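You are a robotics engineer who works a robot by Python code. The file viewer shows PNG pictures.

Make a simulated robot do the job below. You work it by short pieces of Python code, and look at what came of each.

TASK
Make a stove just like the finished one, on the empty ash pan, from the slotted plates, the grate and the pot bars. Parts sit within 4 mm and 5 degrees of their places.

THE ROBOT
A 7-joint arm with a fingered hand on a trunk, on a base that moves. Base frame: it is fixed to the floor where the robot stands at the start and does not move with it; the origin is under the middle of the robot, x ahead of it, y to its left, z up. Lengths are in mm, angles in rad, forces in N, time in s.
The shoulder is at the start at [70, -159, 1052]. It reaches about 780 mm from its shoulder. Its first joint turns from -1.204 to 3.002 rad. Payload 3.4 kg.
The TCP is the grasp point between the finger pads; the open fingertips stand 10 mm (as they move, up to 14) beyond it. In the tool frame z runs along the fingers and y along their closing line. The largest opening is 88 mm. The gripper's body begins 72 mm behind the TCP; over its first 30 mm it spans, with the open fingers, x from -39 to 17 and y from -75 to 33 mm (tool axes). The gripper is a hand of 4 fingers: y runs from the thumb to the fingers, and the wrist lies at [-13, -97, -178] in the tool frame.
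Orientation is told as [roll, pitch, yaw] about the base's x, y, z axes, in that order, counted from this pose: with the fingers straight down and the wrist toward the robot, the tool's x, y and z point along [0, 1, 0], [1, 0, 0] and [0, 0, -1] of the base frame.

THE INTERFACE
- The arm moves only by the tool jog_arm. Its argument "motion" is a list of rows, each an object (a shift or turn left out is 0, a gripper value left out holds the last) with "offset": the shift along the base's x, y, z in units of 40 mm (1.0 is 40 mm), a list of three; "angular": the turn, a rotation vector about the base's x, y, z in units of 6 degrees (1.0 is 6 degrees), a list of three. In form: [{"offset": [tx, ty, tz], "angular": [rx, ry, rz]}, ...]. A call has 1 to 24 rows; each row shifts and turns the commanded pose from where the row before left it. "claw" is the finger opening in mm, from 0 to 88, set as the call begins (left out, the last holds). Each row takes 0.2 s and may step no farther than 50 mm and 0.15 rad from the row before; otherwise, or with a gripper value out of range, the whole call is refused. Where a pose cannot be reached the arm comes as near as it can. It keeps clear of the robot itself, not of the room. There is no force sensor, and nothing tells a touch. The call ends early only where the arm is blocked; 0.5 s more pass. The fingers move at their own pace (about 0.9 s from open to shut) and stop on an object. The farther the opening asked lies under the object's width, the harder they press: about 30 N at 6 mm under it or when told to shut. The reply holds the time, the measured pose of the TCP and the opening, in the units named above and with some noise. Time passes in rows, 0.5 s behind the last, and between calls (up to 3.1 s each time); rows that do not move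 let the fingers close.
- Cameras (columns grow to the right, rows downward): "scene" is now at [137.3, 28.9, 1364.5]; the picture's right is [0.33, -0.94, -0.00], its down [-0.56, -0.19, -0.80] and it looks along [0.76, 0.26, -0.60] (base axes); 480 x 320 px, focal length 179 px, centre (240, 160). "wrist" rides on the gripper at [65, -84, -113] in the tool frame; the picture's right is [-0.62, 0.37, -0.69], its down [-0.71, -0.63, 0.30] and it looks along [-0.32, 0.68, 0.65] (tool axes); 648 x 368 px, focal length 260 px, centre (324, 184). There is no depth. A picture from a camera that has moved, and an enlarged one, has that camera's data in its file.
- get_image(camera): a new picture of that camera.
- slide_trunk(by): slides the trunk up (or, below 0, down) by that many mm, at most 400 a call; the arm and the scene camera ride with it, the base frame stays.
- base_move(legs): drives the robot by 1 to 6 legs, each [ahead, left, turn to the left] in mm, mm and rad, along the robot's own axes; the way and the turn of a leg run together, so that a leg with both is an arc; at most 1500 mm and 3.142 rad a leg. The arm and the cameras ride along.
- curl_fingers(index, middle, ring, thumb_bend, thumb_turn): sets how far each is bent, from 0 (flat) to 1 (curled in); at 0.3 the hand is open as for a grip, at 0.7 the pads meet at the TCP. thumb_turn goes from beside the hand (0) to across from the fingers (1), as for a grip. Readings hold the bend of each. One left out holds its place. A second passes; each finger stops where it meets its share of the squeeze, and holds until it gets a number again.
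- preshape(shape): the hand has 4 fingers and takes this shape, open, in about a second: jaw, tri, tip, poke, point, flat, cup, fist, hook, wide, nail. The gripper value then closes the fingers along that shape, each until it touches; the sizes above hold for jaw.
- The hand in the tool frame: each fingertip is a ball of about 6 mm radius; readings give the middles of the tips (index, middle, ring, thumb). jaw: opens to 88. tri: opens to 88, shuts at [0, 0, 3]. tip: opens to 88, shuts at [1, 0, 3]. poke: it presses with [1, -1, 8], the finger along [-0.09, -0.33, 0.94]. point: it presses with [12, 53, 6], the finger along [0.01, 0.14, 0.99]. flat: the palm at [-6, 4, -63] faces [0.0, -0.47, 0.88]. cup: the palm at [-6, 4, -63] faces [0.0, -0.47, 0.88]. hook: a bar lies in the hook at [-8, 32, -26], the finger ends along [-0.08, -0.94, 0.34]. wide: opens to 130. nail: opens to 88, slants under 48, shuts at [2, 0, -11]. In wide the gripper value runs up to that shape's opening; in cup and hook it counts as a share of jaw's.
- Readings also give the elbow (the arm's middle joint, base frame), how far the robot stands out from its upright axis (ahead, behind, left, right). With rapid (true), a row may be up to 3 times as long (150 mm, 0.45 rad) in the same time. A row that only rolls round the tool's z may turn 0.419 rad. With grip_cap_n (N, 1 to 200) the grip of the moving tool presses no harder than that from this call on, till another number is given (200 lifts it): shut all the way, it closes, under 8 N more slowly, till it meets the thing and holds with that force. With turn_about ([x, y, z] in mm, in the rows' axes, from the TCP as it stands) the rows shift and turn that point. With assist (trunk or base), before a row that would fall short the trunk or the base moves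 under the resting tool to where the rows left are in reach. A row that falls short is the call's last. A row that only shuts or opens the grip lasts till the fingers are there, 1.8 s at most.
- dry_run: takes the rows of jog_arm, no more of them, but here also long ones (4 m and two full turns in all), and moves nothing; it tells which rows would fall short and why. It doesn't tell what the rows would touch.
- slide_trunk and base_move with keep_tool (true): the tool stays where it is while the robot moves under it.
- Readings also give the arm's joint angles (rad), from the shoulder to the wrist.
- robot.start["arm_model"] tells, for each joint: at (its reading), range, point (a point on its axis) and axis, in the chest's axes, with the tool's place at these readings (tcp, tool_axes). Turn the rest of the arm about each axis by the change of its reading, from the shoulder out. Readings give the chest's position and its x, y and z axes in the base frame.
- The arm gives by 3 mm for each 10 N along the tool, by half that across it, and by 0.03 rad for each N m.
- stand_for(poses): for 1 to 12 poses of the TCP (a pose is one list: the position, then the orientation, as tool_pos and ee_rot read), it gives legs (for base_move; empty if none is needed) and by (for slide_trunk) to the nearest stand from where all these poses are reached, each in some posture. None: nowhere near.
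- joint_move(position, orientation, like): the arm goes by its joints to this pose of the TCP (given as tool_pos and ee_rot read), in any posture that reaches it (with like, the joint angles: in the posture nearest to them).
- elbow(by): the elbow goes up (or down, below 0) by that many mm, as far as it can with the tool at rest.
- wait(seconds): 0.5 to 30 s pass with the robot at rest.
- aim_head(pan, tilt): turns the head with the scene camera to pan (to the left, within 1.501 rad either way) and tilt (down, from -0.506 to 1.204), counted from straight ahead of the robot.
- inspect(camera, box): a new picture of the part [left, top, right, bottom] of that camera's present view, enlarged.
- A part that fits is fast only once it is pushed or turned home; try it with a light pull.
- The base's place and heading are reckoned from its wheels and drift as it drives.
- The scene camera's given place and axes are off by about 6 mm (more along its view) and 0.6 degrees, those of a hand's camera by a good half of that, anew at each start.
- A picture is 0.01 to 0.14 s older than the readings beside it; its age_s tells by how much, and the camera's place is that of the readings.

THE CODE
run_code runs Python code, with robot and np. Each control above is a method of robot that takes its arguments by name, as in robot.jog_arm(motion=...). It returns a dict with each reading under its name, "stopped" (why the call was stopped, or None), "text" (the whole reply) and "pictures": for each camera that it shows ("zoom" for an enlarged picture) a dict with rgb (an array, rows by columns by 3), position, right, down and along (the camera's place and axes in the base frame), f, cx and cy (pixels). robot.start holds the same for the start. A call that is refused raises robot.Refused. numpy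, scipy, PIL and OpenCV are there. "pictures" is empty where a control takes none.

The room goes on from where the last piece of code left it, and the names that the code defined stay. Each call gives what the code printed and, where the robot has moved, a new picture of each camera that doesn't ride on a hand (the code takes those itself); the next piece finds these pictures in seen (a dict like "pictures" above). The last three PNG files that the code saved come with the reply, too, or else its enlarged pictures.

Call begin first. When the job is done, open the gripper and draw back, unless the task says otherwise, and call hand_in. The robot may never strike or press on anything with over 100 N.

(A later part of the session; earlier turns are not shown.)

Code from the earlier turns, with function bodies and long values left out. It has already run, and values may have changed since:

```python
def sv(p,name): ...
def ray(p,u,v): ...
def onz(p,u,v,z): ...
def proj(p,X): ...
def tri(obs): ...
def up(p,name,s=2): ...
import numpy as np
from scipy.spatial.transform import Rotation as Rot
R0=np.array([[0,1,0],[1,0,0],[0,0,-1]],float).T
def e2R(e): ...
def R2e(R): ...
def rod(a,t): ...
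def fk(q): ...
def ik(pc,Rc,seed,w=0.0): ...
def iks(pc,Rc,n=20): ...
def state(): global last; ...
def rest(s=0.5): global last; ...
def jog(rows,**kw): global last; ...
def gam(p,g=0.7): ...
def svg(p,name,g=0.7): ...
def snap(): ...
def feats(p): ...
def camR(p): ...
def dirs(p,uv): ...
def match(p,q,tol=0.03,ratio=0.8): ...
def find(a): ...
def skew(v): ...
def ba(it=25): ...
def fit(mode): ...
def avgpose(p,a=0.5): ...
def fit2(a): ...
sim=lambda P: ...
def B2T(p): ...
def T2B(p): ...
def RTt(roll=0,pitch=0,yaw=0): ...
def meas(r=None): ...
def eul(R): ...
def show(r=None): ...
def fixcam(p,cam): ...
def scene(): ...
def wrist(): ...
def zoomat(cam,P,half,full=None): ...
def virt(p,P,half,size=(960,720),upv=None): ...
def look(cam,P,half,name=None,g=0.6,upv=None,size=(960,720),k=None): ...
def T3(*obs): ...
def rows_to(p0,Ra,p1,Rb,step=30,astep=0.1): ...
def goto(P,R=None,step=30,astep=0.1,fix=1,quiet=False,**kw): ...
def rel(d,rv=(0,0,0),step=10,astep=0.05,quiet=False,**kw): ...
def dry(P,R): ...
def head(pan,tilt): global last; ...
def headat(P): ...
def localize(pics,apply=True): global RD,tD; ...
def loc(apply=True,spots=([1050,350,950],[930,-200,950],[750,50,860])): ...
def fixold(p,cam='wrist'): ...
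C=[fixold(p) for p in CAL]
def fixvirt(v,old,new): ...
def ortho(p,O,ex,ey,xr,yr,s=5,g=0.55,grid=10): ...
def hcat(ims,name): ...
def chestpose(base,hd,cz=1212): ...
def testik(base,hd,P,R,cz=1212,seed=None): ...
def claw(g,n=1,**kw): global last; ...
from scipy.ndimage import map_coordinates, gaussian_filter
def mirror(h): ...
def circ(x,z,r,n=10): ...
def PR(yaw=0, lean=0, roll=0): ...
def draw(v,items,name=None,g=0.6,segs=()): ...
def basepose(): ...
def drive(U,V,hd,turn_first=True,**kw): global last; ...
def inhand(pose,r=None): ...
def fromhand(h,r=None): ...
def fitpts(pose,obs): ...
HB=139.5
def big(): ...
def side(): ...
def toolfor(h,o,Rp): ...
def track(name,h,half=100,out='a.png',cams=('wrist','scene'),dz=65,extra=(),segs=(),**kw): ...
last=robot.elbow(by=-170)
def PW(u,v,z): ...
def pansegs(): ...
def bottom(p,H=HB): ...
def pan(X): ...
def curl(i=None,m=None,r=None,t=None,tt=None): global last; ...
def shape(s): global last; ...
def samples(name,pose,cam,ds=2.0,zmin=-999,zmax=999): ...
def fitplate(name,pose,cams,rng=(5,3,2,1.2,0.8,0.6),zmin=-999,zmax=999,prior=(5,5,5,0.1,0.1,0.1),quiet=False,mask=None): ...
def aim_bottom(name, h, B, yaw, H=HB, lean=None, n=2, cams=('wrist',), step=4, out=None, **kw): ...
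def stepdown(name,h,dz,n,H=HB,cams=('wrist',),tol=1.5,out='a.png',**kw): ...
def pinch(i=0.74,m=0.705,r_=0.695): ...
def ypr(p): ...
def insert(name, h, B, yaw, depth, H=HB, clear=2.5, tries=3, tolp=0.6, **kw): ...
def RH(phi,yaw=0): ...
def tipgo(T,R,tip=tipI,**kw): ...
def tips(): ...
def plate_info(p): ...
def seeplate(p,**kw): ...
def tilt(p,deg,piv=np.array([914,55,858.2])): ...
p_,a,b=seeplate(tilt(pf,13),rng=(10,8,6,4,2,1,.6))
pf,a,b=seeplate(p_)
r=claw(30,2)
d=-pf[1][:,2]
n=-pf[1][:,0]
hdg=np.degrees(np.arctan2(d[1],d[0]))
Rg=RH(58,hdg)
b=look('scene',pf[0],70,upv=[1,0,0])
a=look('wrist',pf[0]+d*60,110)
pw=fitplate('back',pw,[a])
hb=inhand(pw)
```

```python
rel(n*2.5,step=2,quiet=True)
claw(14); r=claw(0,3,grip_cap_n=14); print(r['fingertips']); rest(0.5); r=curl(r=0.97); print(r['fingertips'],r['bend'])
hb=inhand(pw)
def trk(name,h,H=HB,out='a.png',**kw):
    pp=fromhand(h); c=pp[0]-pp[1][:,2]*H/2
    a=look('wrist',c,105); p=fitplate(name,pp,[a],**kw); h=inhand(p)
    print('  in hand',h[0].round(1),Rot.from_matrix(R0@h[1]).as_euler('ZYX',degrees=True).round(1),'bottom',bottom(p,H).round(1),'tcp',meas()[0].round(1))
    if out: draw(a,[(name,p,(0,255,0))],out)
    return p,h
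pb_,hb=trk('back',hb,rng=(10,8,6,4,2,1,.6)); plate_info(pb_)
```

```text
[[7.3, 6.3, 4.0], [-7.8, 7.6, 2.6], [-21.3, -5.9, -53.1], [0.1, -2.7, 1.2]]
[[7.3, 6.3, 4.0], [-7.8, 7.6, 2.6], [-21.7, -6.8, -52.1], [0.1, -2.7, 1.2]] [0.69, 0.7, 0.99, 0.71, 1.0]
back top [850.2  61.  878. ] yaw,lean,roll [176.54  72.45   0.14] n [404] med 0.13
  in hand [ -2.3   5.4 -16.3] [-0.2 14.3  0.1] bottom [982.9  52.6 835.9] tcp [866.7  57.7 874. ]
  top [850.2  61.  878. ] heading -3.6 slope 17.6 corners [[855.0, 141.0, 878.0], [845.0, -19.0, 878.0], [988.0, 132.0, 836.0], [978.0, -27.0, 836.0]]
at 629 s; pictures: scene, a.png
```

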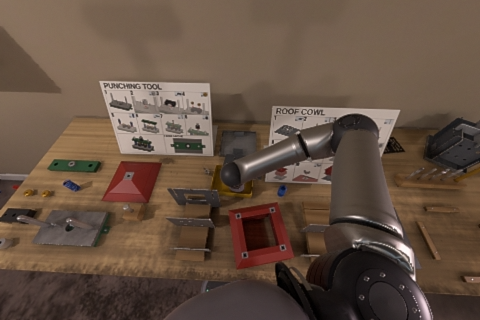

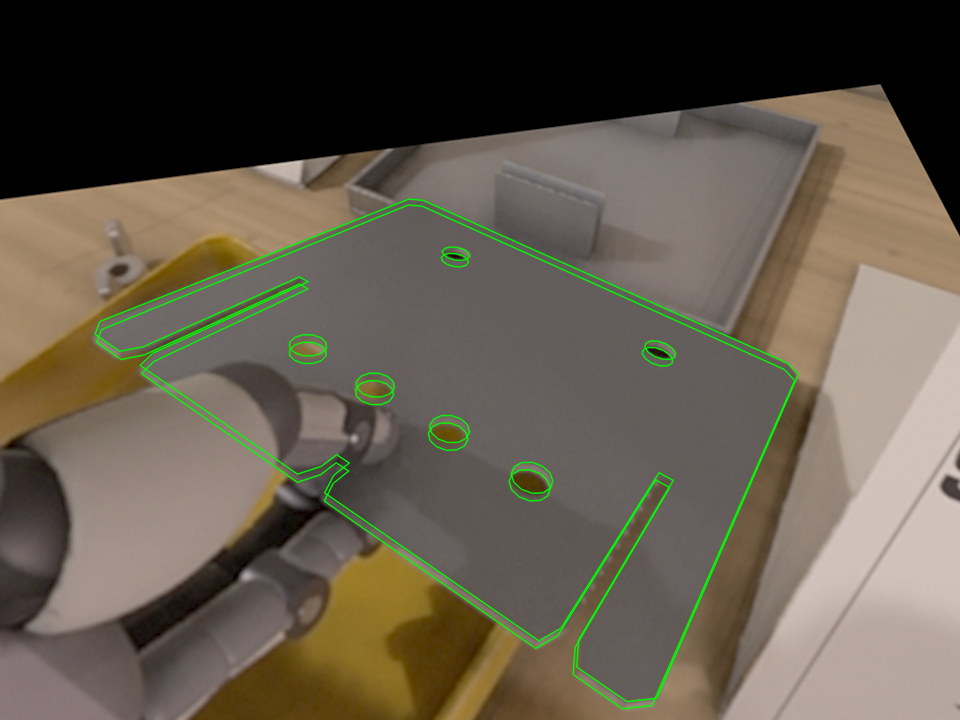

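```python
rel(-d*7,step=2,quiet=True)
V0=meas()[0][1]
goto([862,V0,885],RH(54,hdg),step=3,astep=0.03,fix=0,quiet=True)
goto([867.5,V0,893],RH(49,hdg),step=3,astep=0.03,fix=0,quiet=True)
pb_,hb=trk('back',hb,rng=(14,12,10,8,6,4,2,1,.6),out='b.png'); plate_info(pb_)
goto([881.5,V0,909],RH(42,hdg),step=3,astep=0.03,fix=0,quiet=True)
pb_,hb=trk('back',hb,rng=(14,12,10,8,6,4,2,1,.6)); plate_info(pb_); print(last['fingertips'])
```

```text
back top [852.4  60.5 896.8] yaw,lean,roll [-176.83   64.88    4.31] n [269] med 0.21
  in hand [ -2.1   6.7 -14.4] [ 2.8 16.1 -0.7] bottom [978.7  57.  837.8] tcp [867.4  57.6 892.4]
  top [852.4  60.5 896.8] heading -1.6 slope 25.0 corners [[853.0, 140.0, 894.0], [851.0, -19.0, 899.0], [980.0, 137.0, 835.0], [978.0, -23.0, 840.0]]
back top [868.7  63.9 932.3] yaw,lean,roll [-172.47   50.04   15.52] n [227] med 0.21
  in hand [ -2.4  -5.4 -23.6] [7.  8.8 8.3] bottom [975.7  40.4 846. ] tcp [880.2  60.9 911.1]
  top [868.7  63.9 932.3] heading -12.4 slope 38.2 corners [[875.0, 142.0, 919.0], [863.0, -15.0, 946.0], [982.0, 119.0, 832.0], [970.0, -38.0, 860.0]]
[[7.3, 6.3, 4.0], [-7.9, 5.9, 1.8], [-21.7, -6.8, -52.1], [0.1, -2.7, 1.2]]
at 635 s; pictures: scene, b.png, a.png
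```

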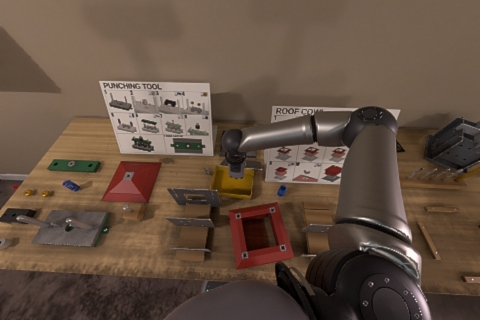

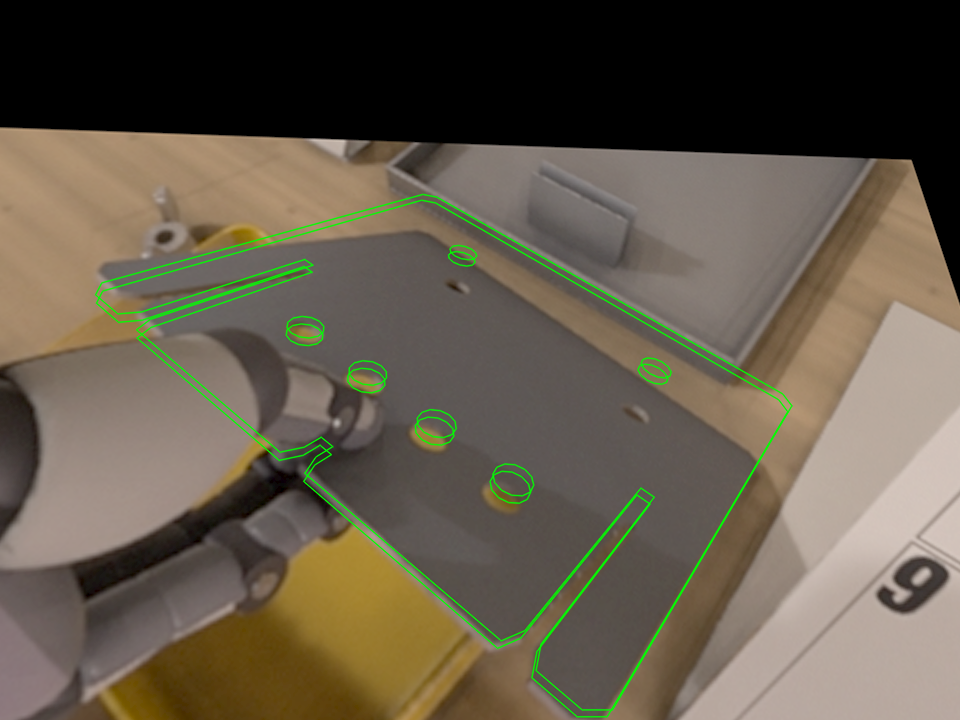

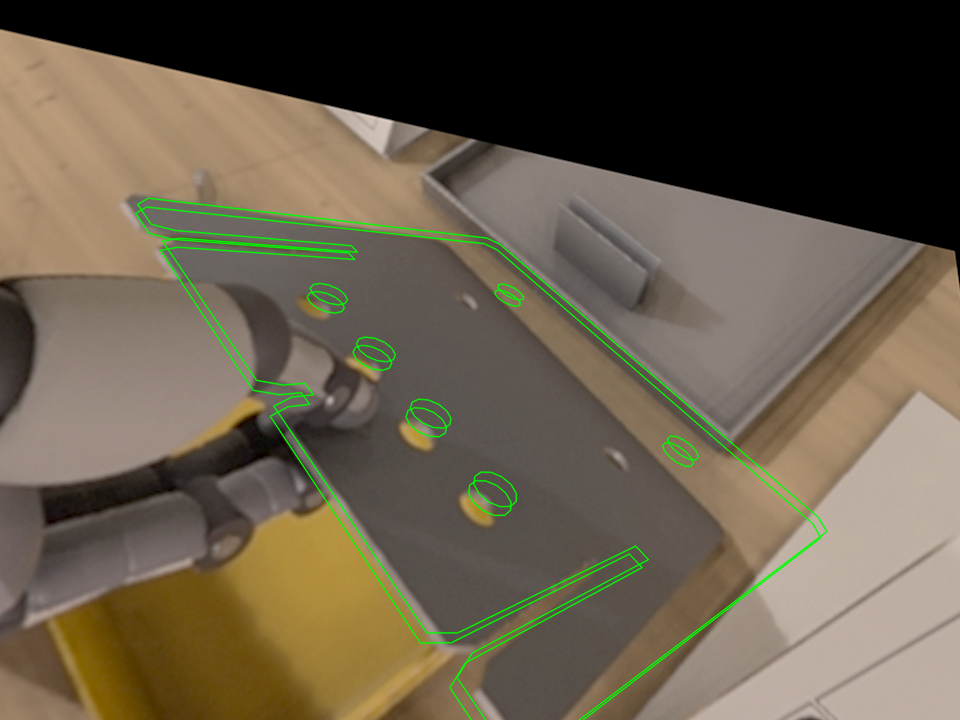

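```python
def score(name,p,c):
    c=c.get('src',c); im=gam(c,0.6).astype(float); P,Tn,Nn=samples(name,p,c); X=p[0]+P@p[1].T; uv=proj(c,X)
    t=proj(c,X+Tn@p[1].T)-uv; t/=np.linalg.norm(t,axis=1)[:,None]; n=np.c_[t[:,1],-t[:,0]]
    g=lambda q:np.stack([map_coordinates(im[...,k],[q[:,1]-.5,q[:,0]-.5],order=1,mode='nearest') for k in range(3)],-1)
    return np.minimum(np.linalg.norm(g(uv+1.5*n)-g(uv-1.5*n),axis=1)/20,1).mean()
def trk(name,h,H=HB,out='a.png',starts=((0,0),),half=105,thr=0.62,quiet=False,**kw):
    p0,R=meas(); pp=fromhand(h); c=pp[0]-pp[1][:,2]*H/2
    a=look('wrist',c,half); best=None
    allst=list(starts)+[(l,y) for l in (0,-7,7,-14,14) for y in (0,-8,8) if (l,y) not in starts]
    for i,(l,y) in enumerate(allst):
        Rr=Rot.from_rotvec(np.radians(l)*pp[1][:,1]+np.radians(y)*pp[1][:,2]).as_matrix()
        p=fitplate(name,(p0+Rr@(pp[0]-p0),Rr@pp[1]),[a],quiet=True,rng=(7,5,3,2,1,.6),**kw); s=score(name,p,a)
        if best is None or s>best[0]: best=(s,p)
        if best[0]>thr and i>=len(starts)-1: break
    s,p=best; h=inhand(p)
    if not quiet: print('  score %.2f'%s,'top',p[0].round(1),'ypr',ypr(p).round(1),'hand',h[0].round(1),Rot.from_matrix(R0@h[1]).as_euler('ZYX',degrees=True).round(1),'bottom',bottom(p,H).round(1))
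    if out: draw(a,[(name,p,(0,255,0))],out)
    return p,h
hb=(np.array([-2.3,2,-17.]),R0.T@PR(0,3))
pb_,hb=trk('back',hb,out='b.png'); plate_info(pb_)
goto([894,V0,920],RH(37,hdg),step=3,astep=0.03,fix=0,quiet=True)
goto([906.5,V0,929],RH(32,hdg),step=3,astep=0.03,fix=0,quiet=True)
pb_,hb=trk('back',hb); plate_info(pb_); print(last['fingertips'])
```

```text
score 0.93 top [868.6  63.2 922.1] ypr [177.3  44.6   0. ] hand [ -1.6   1.5 -16. ] [ 0.4  3.  -0.3] bottom [966.5  58.5 822.8]
  top [868.6  63.2 922.1] heading -2.8 slope 45.4 corners [[872.0, 143.0, 922.0], [865.0, -17.0, 922.0], [970.0, 138.0, 823.0], [963.0, -21.0, 823.0]]
  score 0.91 top [895.6  60.5 940.5] ypr [178.4  31.6  -0.1] hand [ -1.9   2.  -15.8] [ 2.  -0.1 -1. ] bottom [968.6  58.8 821.6]
  top [895.6  60.5 940.5] heading -1.3 slope 58.4 corners [[898.0, 140.0, 941.0], [893.0, -19.0, 940.0], [971.0, 139.0, 822.0], [967.0, -21.0, 821.0]]
[[6.4, 5.1, 3.6], [-7.9, 5.9, 1.8], [-21.7, -6.8, -52.1], [-1.0, -4.0, 1.3]]
at 638 s; pictures: scene, b.png, a.png
```

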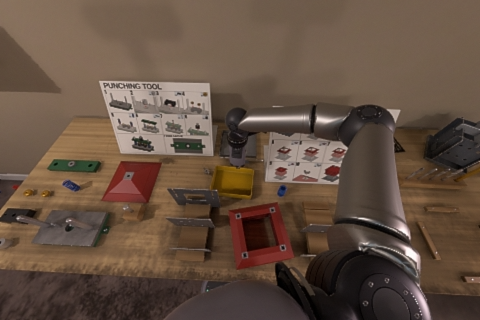

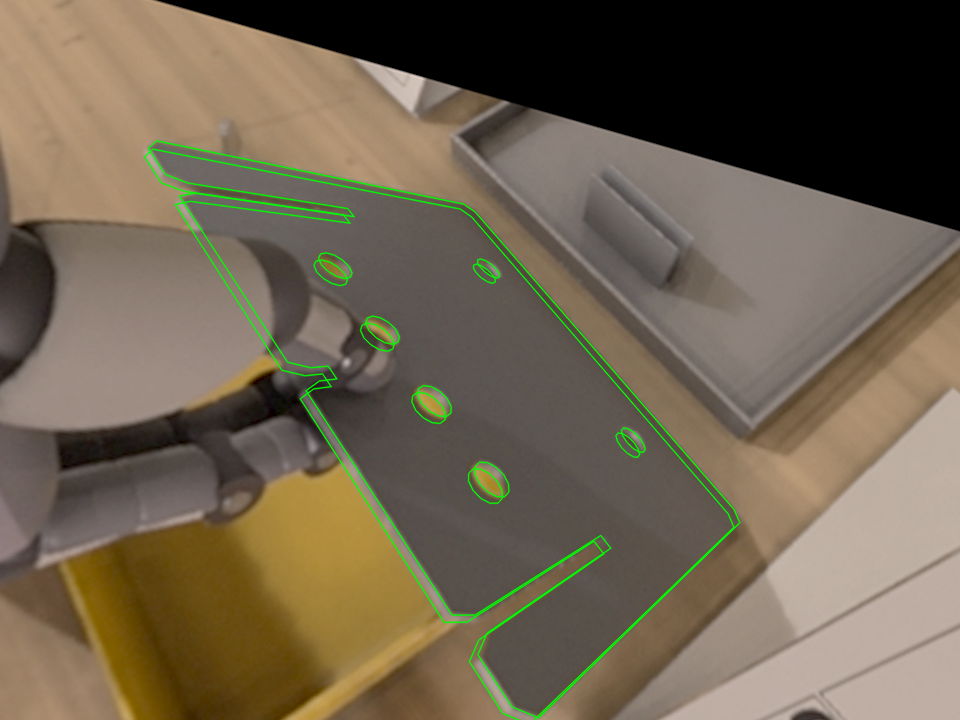

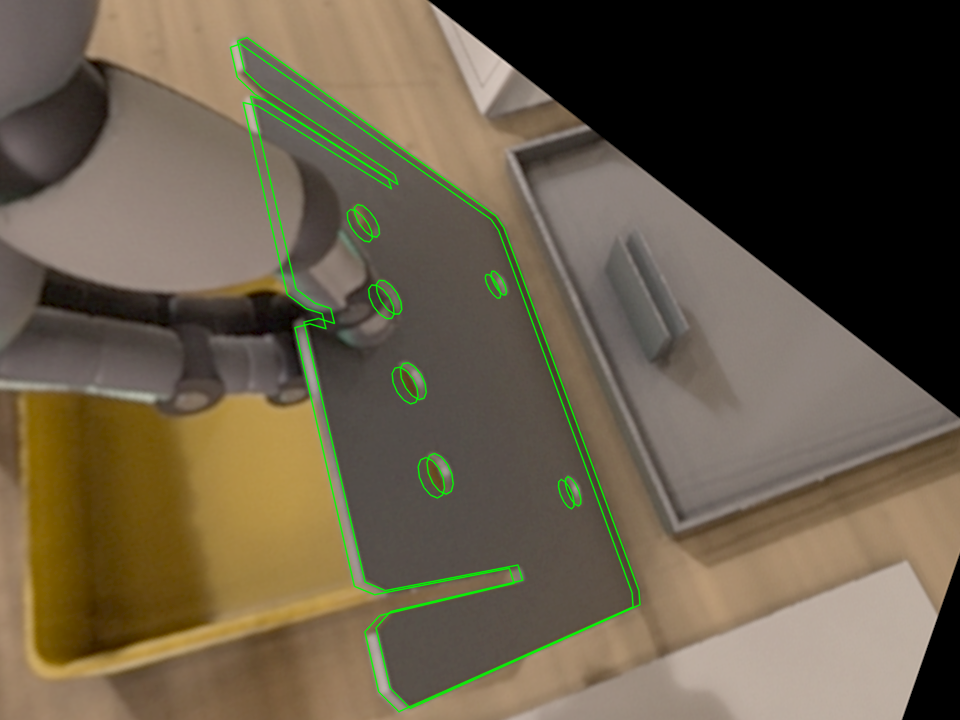

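```python
rel([3,2,10],step=2,quiet=True); pb_,hb=trk('back',hb,starts=((0,0),(-8,0),(8,0)),out='b.png')
if hb[0][2]<-13:
    rel([3,18,25],step=5,quiet=True); pb_,hb=trk('back',hb,out=None)
    rel([0,0,25],step=6,quiet=True)
    goto([915,80,1000],RH(18,0.7),step=5,astep=0.04,fix=0)
    pb_,hb=trk('back',hb,starts=((0,0),(-6,0),(6,0))); print(last['fingertips'])
```

```text
score 0.87 top [903.1  61.7 951.9] ypr [-179.6   20.7   -0.2] hand [ -1.5  -1.1 -14.5] [  4.2 -11.   -2.2] bottom [952.3  62.5 821.4]
  score 0.88 top [909.3  80.2 977.7] ypr [-178.1   16.7    1.6] hand [ -1.8  -2.3 -14.7] [  5.8 -14.7  -1.3] bottom [949.5  77.7 844.1]
stop: None T [ 914.5   78.5 1001.6] rpy [   0.11   18.16 -178.9 ] gap 0.0 q [ 1.74  0.63  1.27  1.42 -1.12 -1.56 -2.09] elb [ 793. -152. 1245.] base [398.  28.] 19.6 cz 1212.5
  score 0.88 top [ 911.1   81.1 1014.5] ypr [-171.2    8.     1.3] hand [ -2.7  -0.9 -13.3] [ 7.7 -9.9 -1.2] bottom [930.9  80.9 876.4]
[[7.2, 4.2, 3.1], [-8.3, 6.6, 2.4], [-21.7, -6.8, -52.1], [-0.9, -3.8, 1.4]]
at 645 s; pictures: scene, b.png, a.png
```

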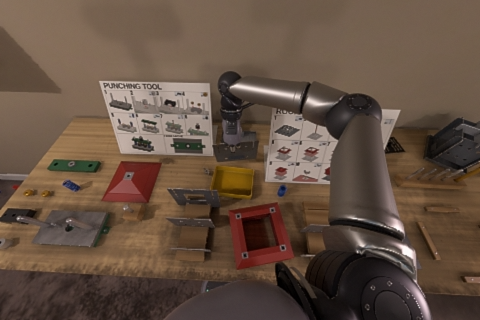

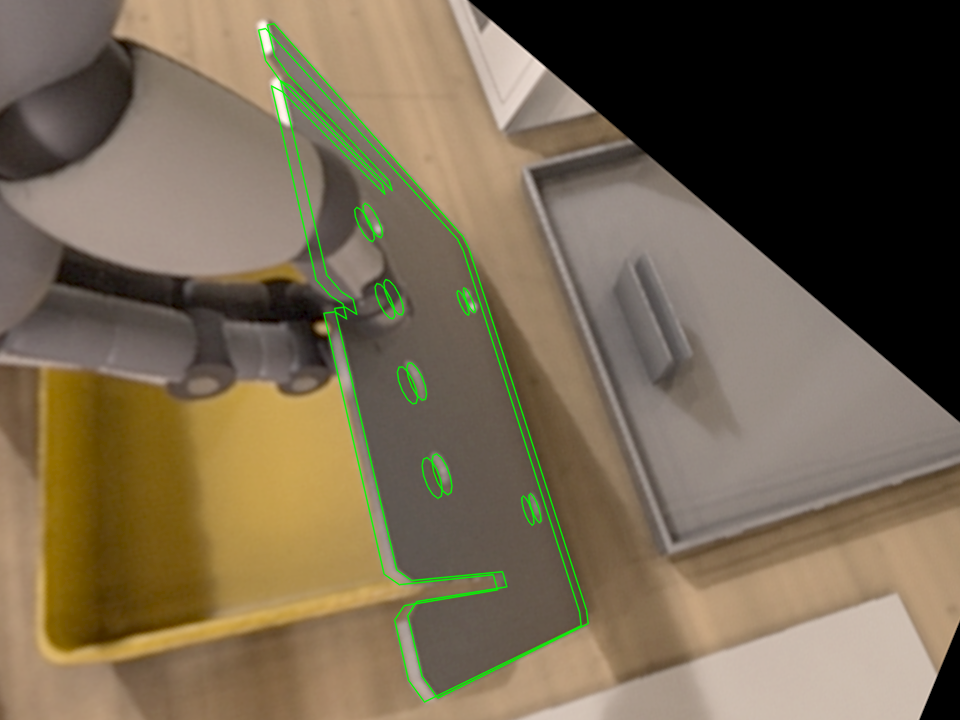

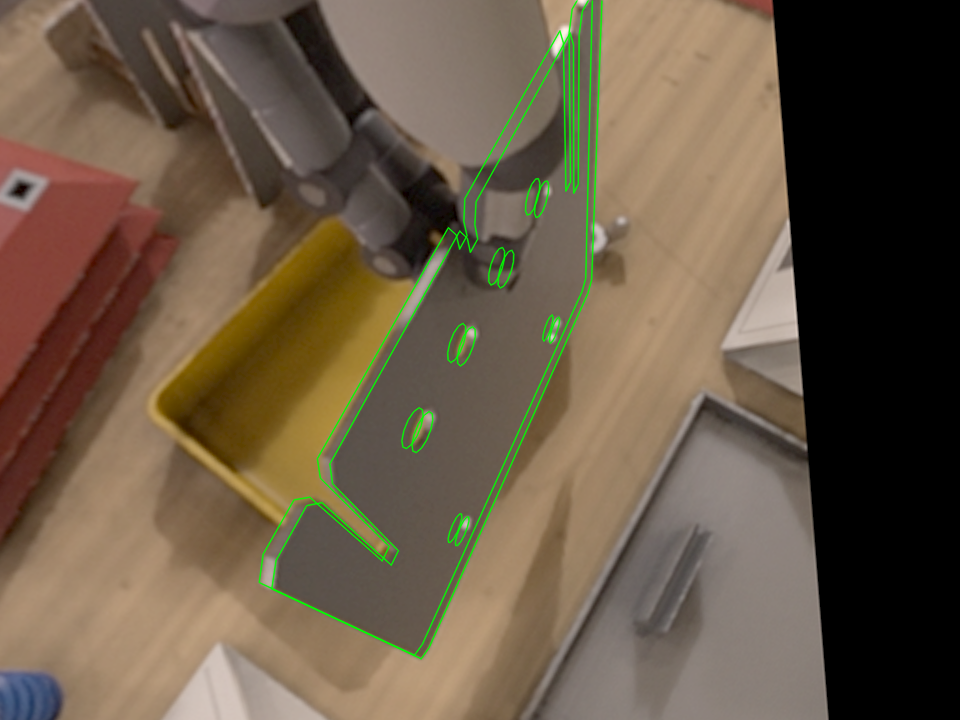

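```python
goto([925,80,997],RH(14,-3),step=5,astep=0.03,fix=0,quiet=True)
p_,h_=basepose(); dd=np.array([60,60.]); last=robot.base_move(legs=[[float(dd@[np.cos(h_),np.sin(h_)]),float(dd@[-np.sin(h_),np.cos(h_)]),0]],keep_tool=True); show()
loc(); pb_,hb=trk('back',hb,starts=((0,0),(-4,0),(4,0))); print(last['fingertips'])
print(dry([1000,80,975],RH(14,-6)))
```

```text
stop: None T [922.3  80.  997.6] rpy [  0.17  13.87 177.2 ] gap 0.0 q [ 1.75  0.88  1.27  1.72 -1.11 -1.55 -1.97] elb [ 829. -158. 1244.] base [460.  83.] 19.5 cz 1215.7
localize: dyaw 0.01 deg, d 1.0 0.2; inliers 445 of 803, med 0.45
  score 0.88 top [ 920.7   82.6 1011.8] ypr [-173.9    5.1    1.7] hand [ -2.2  -0.8 -14.4] [ 9.  -8.5 -0.6] bottom [933.6  79.8 872.9]
[[7.2, 4.2, 3.1], [-8.3, 6.6, 2.4], [-21.7, -6.8, -52.1], [-2.8, -3.9, 2.4]]
every row is in reach
at 649 s; pictures: scene, a.png
```

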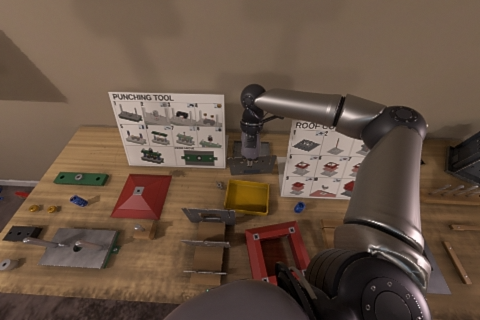

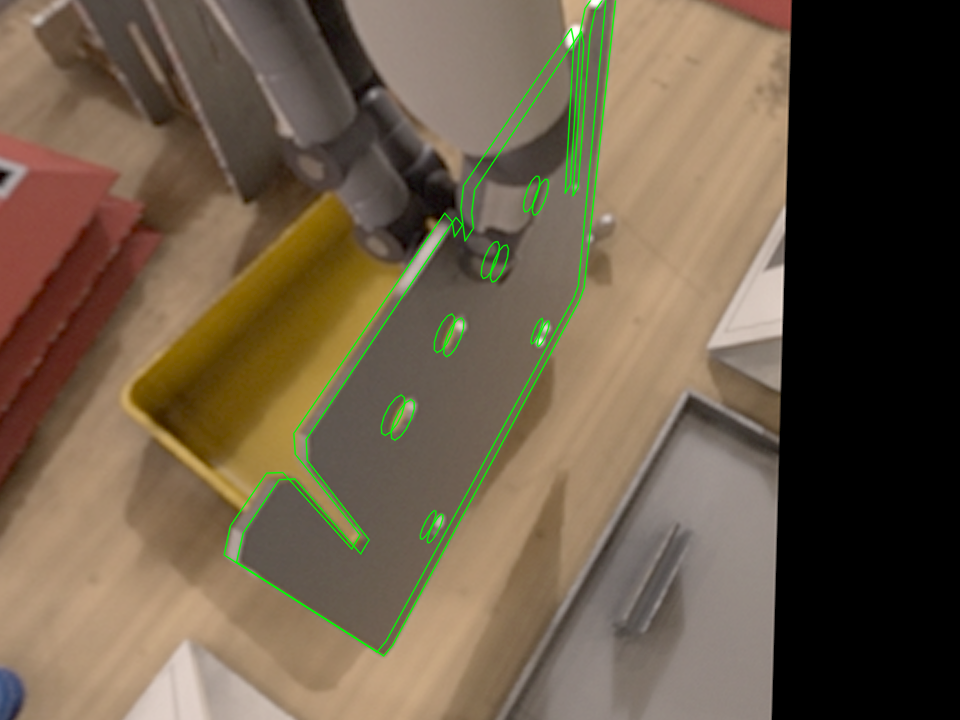

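```python
def aim(name,h,B,yaw,H=HB,lean=None,n=1,step=5,**kw):
    for k in range(n):
        cur=fromhand(h); ln=ypr(cur)[1] if lean is None else lean
        Rp=PR(yaw,ln); P,R=toolfor(h,np.array(B)+Rp[:,2]*H,Rp); goto(P,R,step=step,astep=0.035,fix=0,quiet=True); rest(0.5)
        p,h=trk(name,h,H=H,**kw)
    return p,h
def both(name,p,c,half=60,out='b.png',extra=(),segs=None,upv=None):
    vs=[look(k,c,half,upv=upv) for k in ('wrist','scene')]
    hcat([draw(v,[(name,p,(0,255,0))]+list(extra),segs=pansegs() if segs is None else segs) for v in vs],out); return vs
pb_,hb=aim('back',hb,PW(-50,0,864),180.7,step=8)
pb_,hb=aim('back',hb,PW(-50,0,858),180.7); print(pan(bottom(pb_)),eul(meas()[1]))
vs=both('back',pb_,PW(-50,0,852),70)
```

```text
score 0.90 top [ 995.6   78.6 1003.5] ypr [-178.9    5.9    1.1] hand [ -2.9  -0.  -13.9] [ 9.6 -7.8  0.5] bottom [1010.    76.1  864.8]
  score 0.86 top [994.6  80.6 995.5] ypr [-179.1    7.1    0.3] hand [ -2.9   0.8 -13.8] [ 9.5 -6.4  0.7] bottom [1011.8   80.2  857.1]
[-46.6   1.2 857.1] [ -2.75   13.235 171.079]
at 653 s; pictures: scene, a.png, b.png
```

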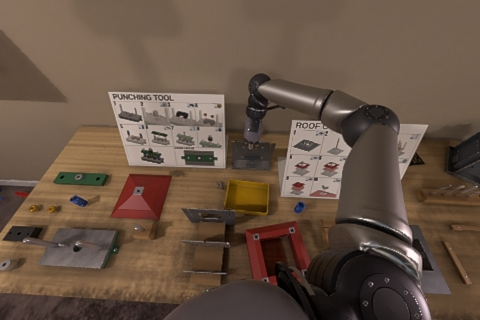

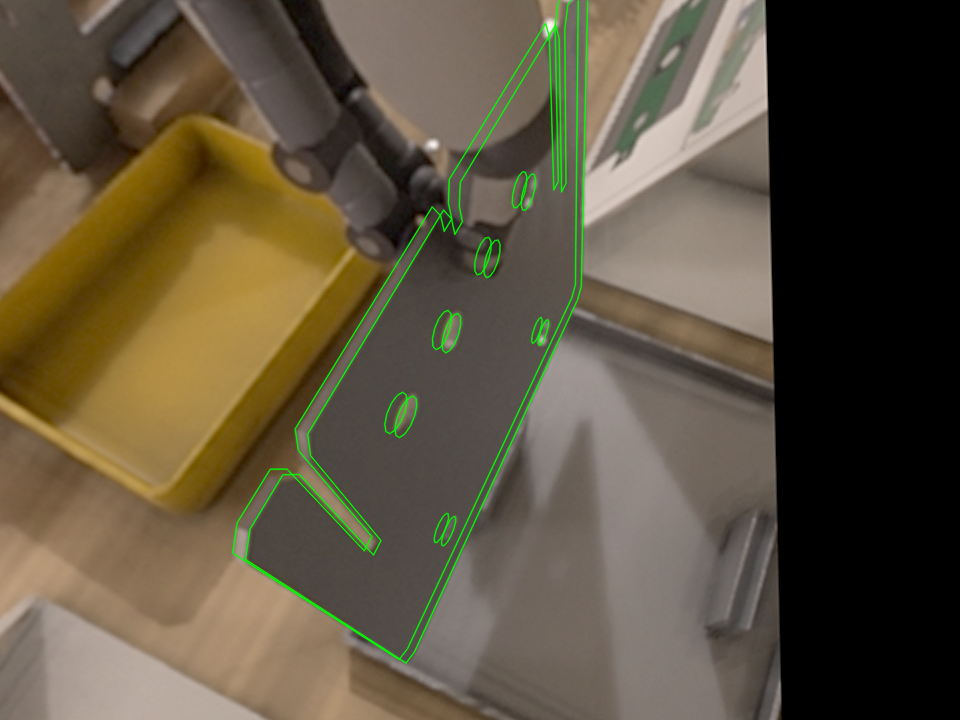

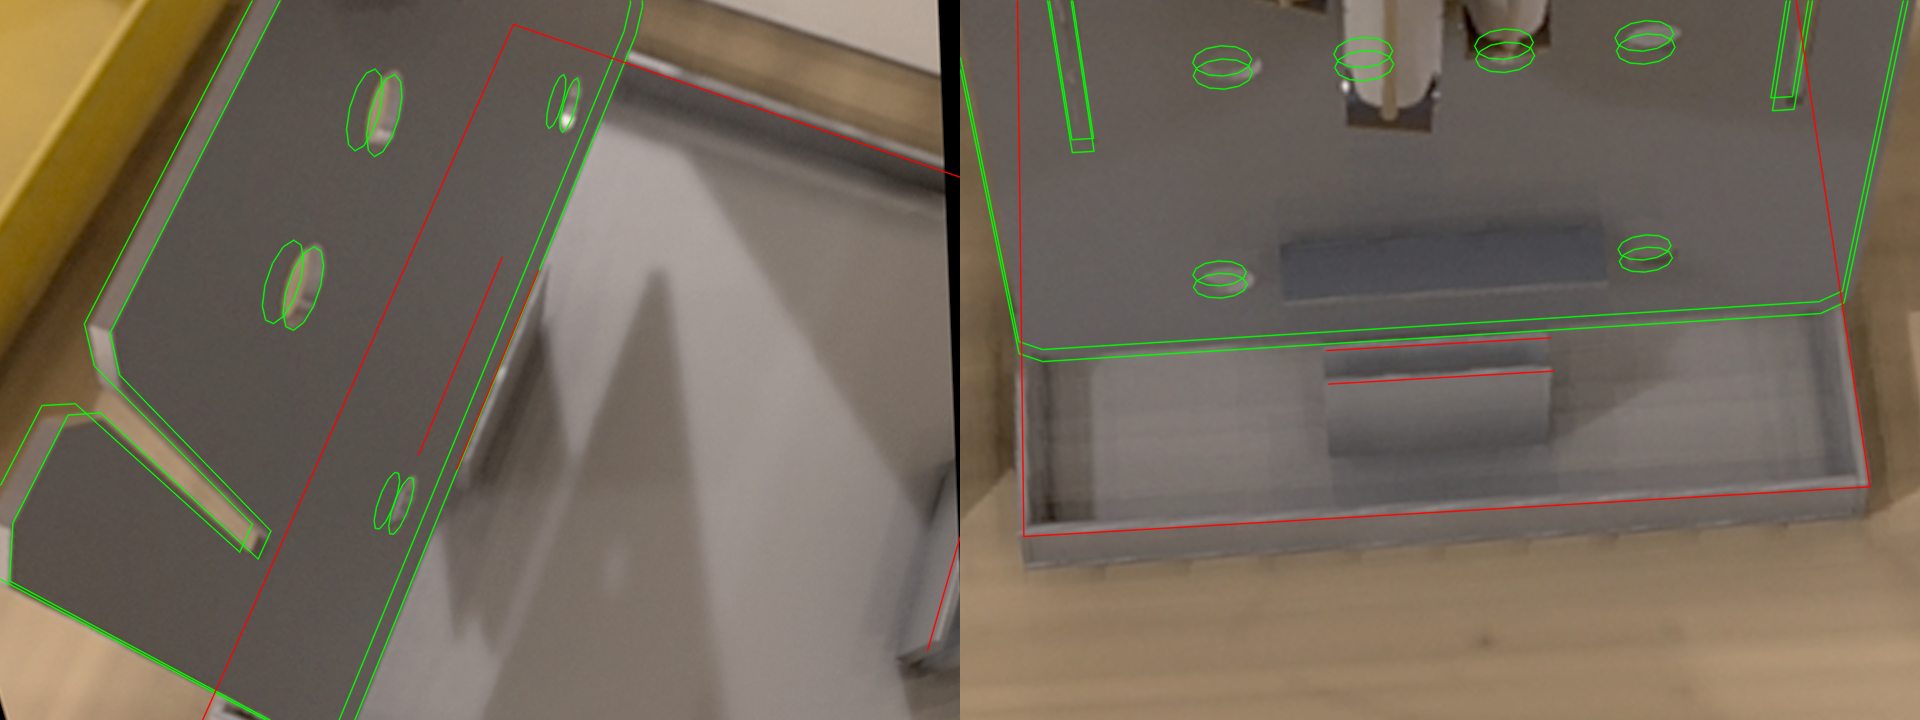

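```python
pb_,hb=aim('back',hb,PW(-49.7,1.6,857),180.7,lean=1.5)
pb_,hb=aim('back',hb,PW(-49.7,1.6,855),180.7); print(pan(bottom(pb_)),eul(meas()[1]))
if abs(pan(bottom(pb_))[0]+49.7)>1.0: pb_,hb=aim('back',hb,PW(-49.7,1.6,855),180.7); print(pan(bottom(pb_)))
def lower(name,h,dz,n,H=HB,side=(0,0,0),**kw):
    p=fromhand(h)
    for k in range(n):
        z0=bottom(p,H)[2]; rel(np.array(side,float)+[0,0,-dz],step=2,quiet=True); p,h=trk(name,h,H=H,quiet=True,**kw); z1=bottom(p,H)[2]
        print('   bottom',pan(bottom(p,H)),'ypr',ypr(p).round(1),'hand',h[0].round(1),'tcp',pan(meas()[0]))
        if z0-z1<dz*0.45: print('   blocked'); break
    return p,h
pb_,hb=lower('back',hb,5,3)
vs=both('back',pb_,PW(-50,0,852),70)
```

```text
score 0.87 top [1002.2   81.   997.5] ypr [-179.1    4.     0.5] hand [ -2.6  -0.  -15.5] [ 9.9 -4.2  1. ] bottom [1011.9   80.   858.4]
  score 0.86 top [1000.    79.5  993.6] ypr [-179.     4.     0.1] hand [ -3.4   0.7 -16.9] [ 9.8 -4.   1.2] bottom [1009.7   79.4  854.4]
[-48.8   0.4 854.4] [ -2.464   7.735 171.021]
   bottom [-48.2   0.7 851.5] ypr [-179.     4.2    0.1] hand [ -3.6  -0.2 -16. ] tcp [-57.   -2.2 974.6]
   bottom [-49.5   0.2 843. ] ypr [-179.1    3.3    0. ] hand [ -2.9  -0.3 -14.7] tcp [-56.1  -2.3 967.6]
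   bottom [-49.7   1.3 837.4] ypr [-179.1    3.4   -0. ] hand [ -3.2   0.7 -13.4] tcp [-55.8  -1.8 963.4]
at 659 s; pictures: scene, a.png, b.png
```

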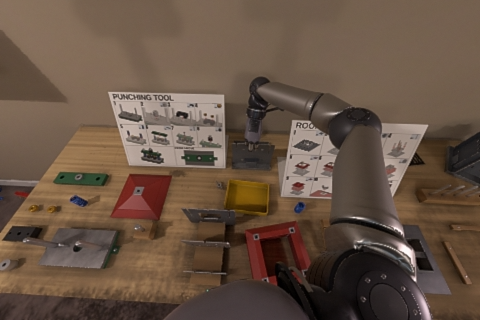

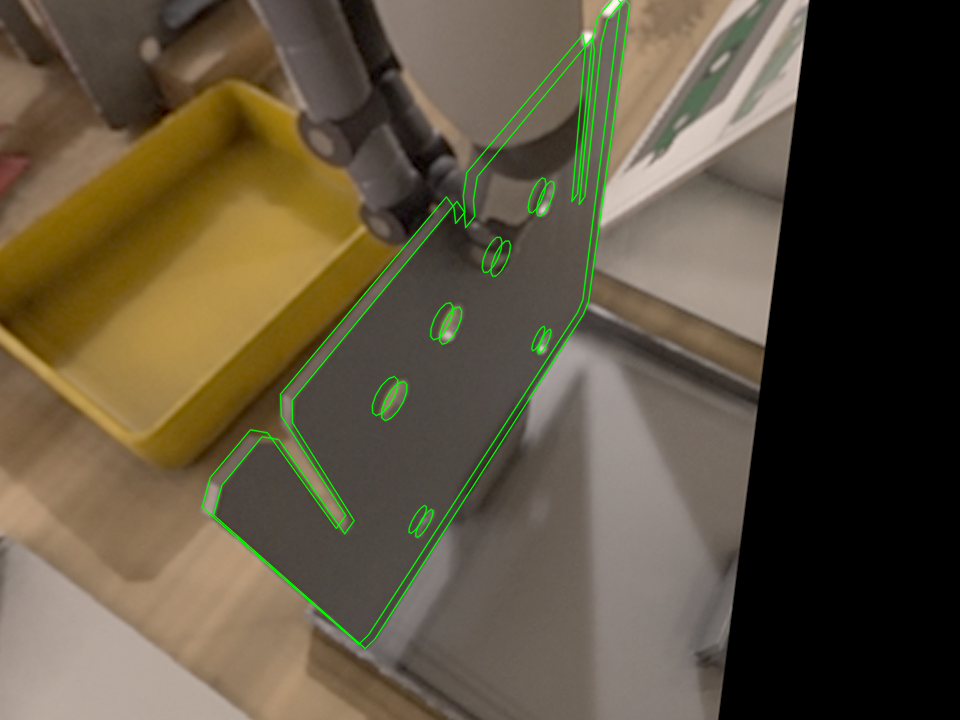

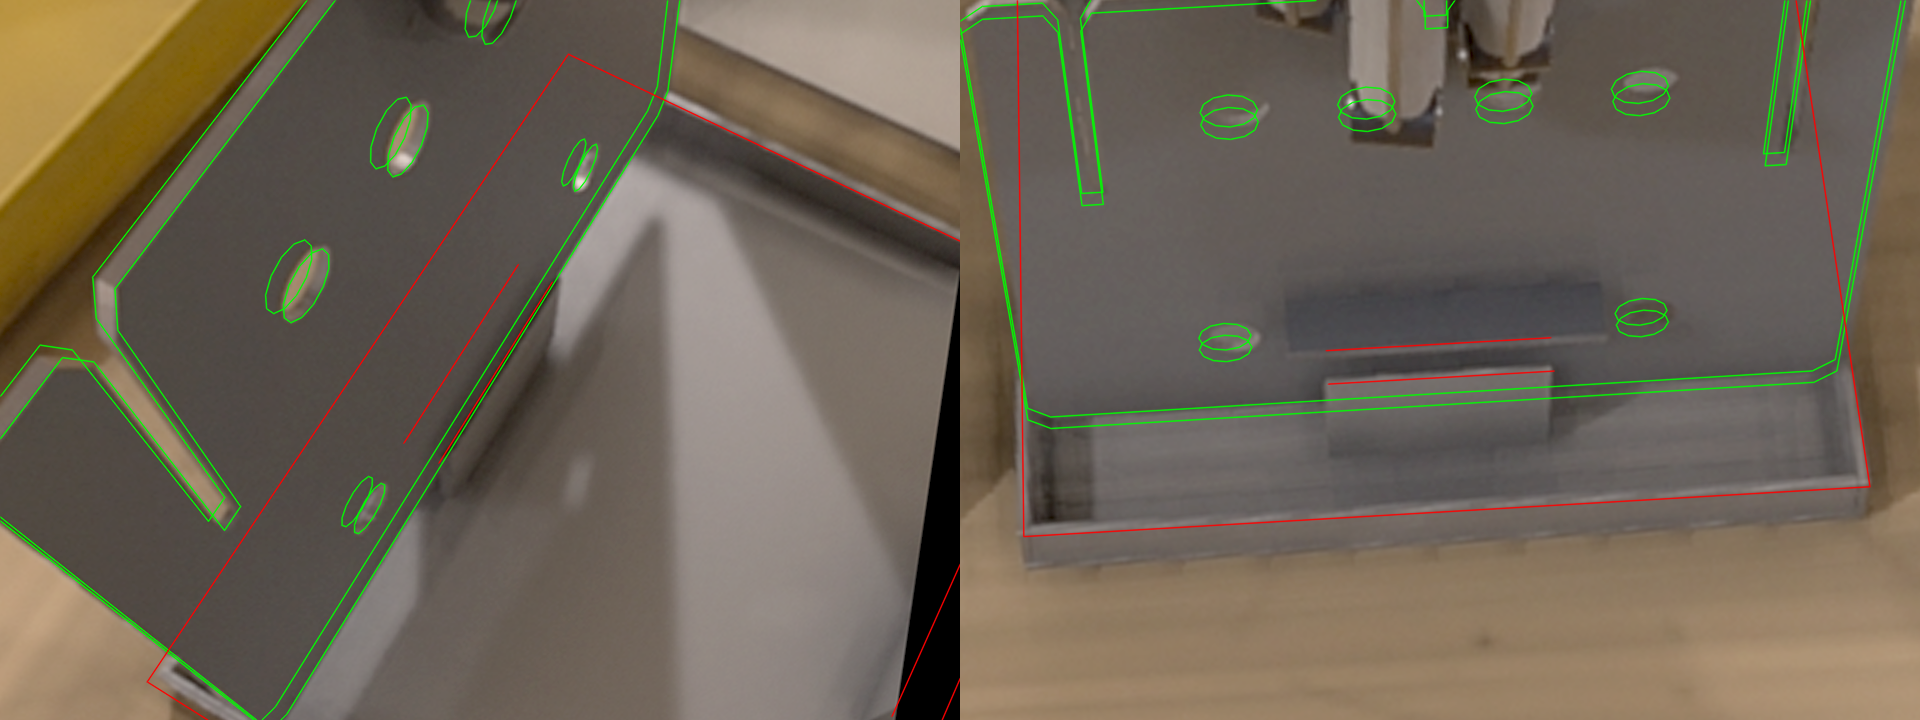

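```python
pb_,hb=lower('back',hb,4,2,side=(3,0.5,0))
pb_,hb=lower('back',hb,3,3)
vs=both('back',pb_,PW(-50,0,852),70)
```

```text
bottom [-49.3   0.7 833.3] ypr [-179.1    2.1    0.2] hand [ -3.1   0.1 -13.6] tcp [-53.   -1.6 959.1]
   bottom [-49.3   1.7 830. ] ypr [-179.2    0.5    0.1] hand [ -3.6  -0.6 -14.4] tcp [-49.6  -1.4 955.1]
   bottom [-49.3   1.  823.8] ypr [-179.4    0.7    0.3] hand [ -3.    0.5 -12.6] tcp [-49.4  -1.  950.7]
   bottom [-49.3   1.6 821.9] ypr [-179.2    0.9    0.3] hand [ -3.3   0.2 -13.5] tcp [-50.   -0.7 947.9]
   bottom [-49.4   1.5 822.6] ypr [-179.3    1.2    0.4] hand [ -3.5   0.1 -13.7] tcp [-50.8  -0.7 948.4]
   blocked
at 663 s; pictures: scene, a.png, b.png
```

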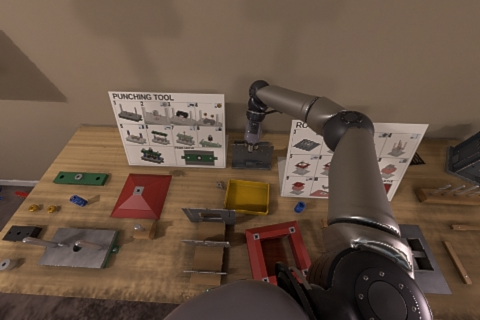

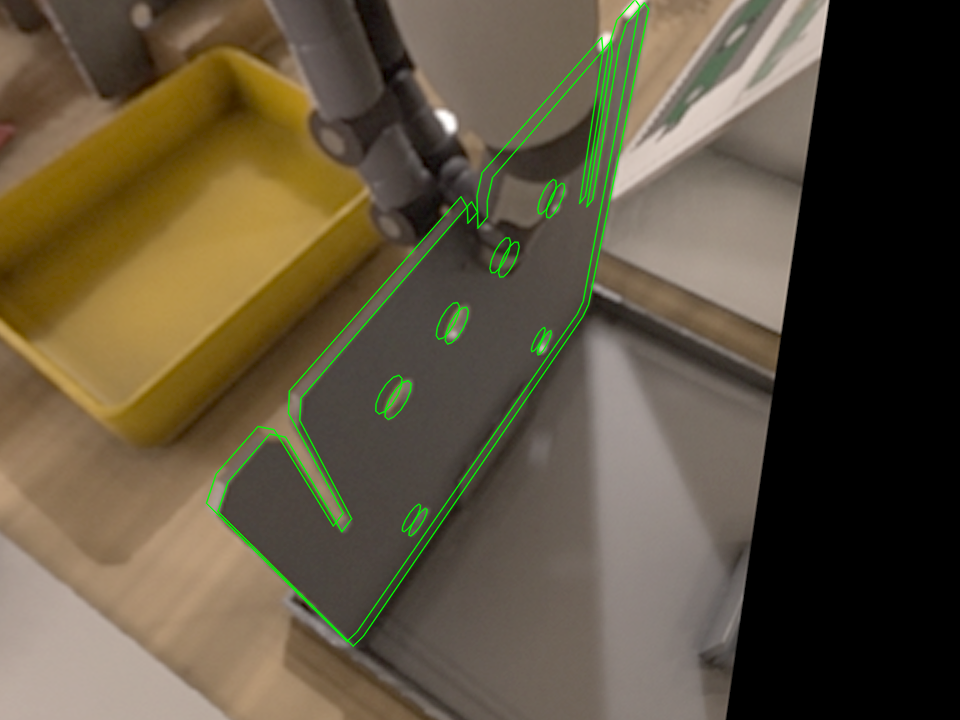

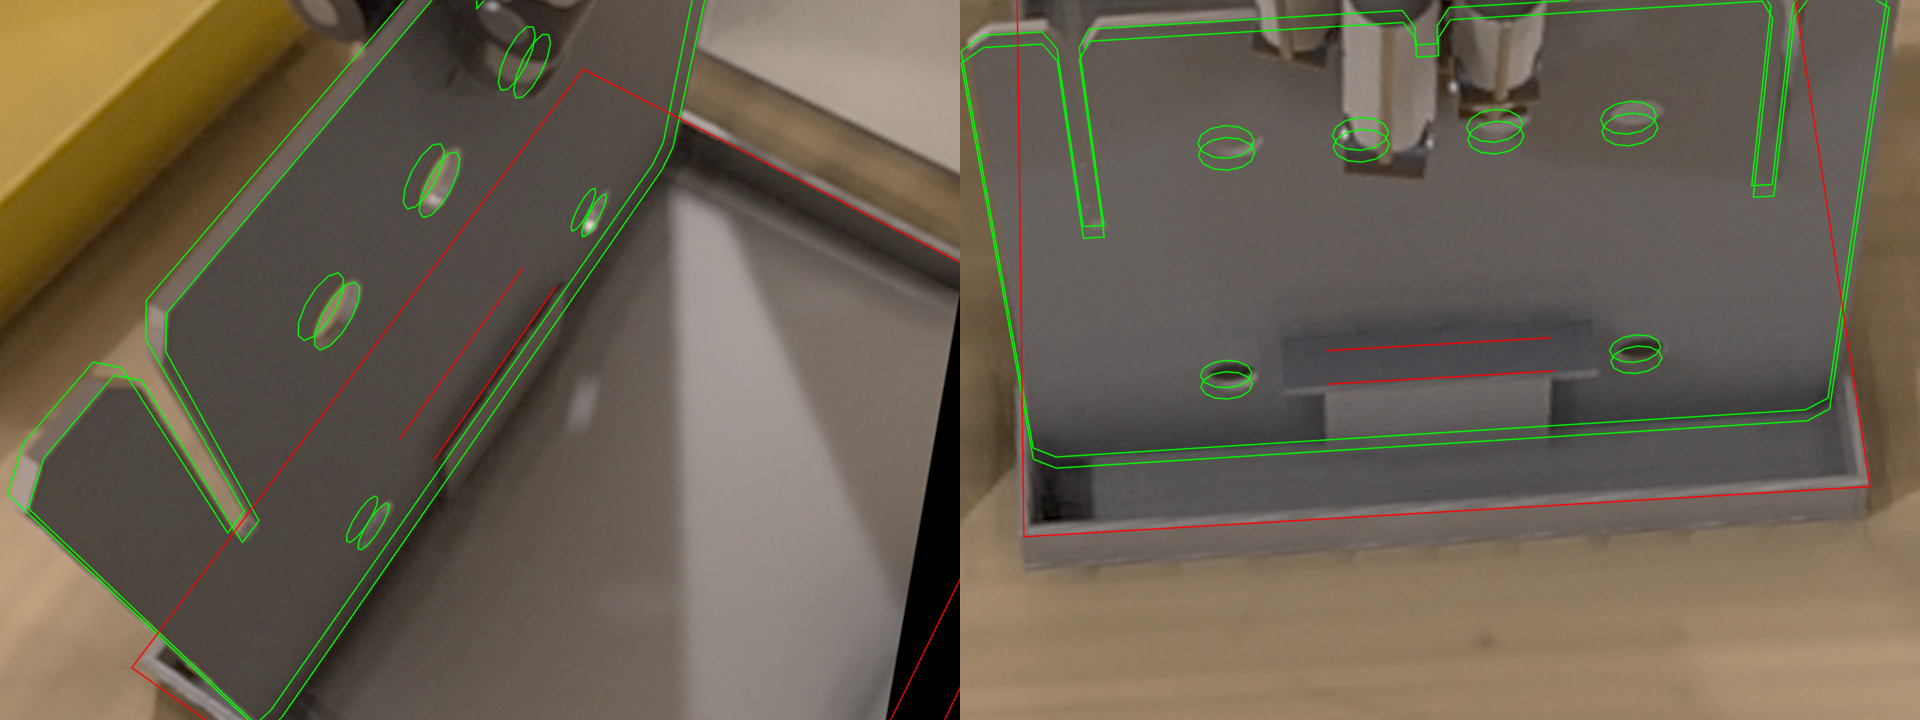

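```python
rel([0,0,2],quiet=True); claw(30,2); print(last['fingertips']); rel([0,0,65],step=10,quiet=True)
goto([900,70,1100],RH(10,-20),fix=0,quiet=True)
goto([900,70,1120],RTt(0,0,80),fix=0,quiet=True)
goto([930,70,1100],RTt(0,0,0.7),fix=0)
last=robot.elbow(by=1230-B2T(last['elbow'])[2]); show()
goto([1008,80,1000],RTt(0,0,0.7),step=15)
a=look('wrist',[1008,80,895],100); b=look('scene',[1008,80,895],110)
pb_=fitplate('back',(PW(-50,0,962.5),PR(180.7)),[a,b]); print(pan(pb_[0]),pan(bottom(pb_)))
pw=fitplate('back',pb_,[a])
hcat([draw(v,[('back',pb_,(0,255,0))],segs=pansegs()) for v in (a,b)],'a.png')
```

```text
[[7.2, 20.6, 3.6], [-8.5, 19.5, 3.4], [-20.4, -6.0, -47.0], [-0.7, -20.5, 2.0]]
stop: None T [ 929.5   70.1 1102.1] rpy [0.23 0.57 0.84] gap 28.7 q [ 2.12  1.17  1.22  2.32 -1.94 -1.48  1.48] elb [ 774. -231. 1280.] base [461.  83.] 19.5 cz 1217.2
stop: None T [ 929.2   69.9 1102.2] rpy [0.11 0.57 0.96] gap 28.7 q [ 1.69  1.18  1.7   2.32 -2.   -1.64  1.41] elb [ 785. -228. 1230.] base [461.  83.] 19.5 cz 1210.4
stop: None T [1008.    78.7 1000.1] rpy [-0.29 -0.11  0.38] gap 28.7 q [ 1.52  1.08  1.53  2.03 -2.27 -1.35  1.38] elb [ 804. -207. 1200.] base [461.  83.] 19.5 cz 1207.5
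back top [1005.3   78.8  966.4] yaw,lean,roll [-178.73    1.58    0.17] n [347, 385] med 0.18
[-53.2  -0.1 966.4] [-49.4  -0.5 827. ]
back top [1005.1   77.9  966.1] yaw,lean,roll [-178.26    1.02   -1.6 ] n [334] med 0.16
at 679 s; pictures: scene, a.png
```

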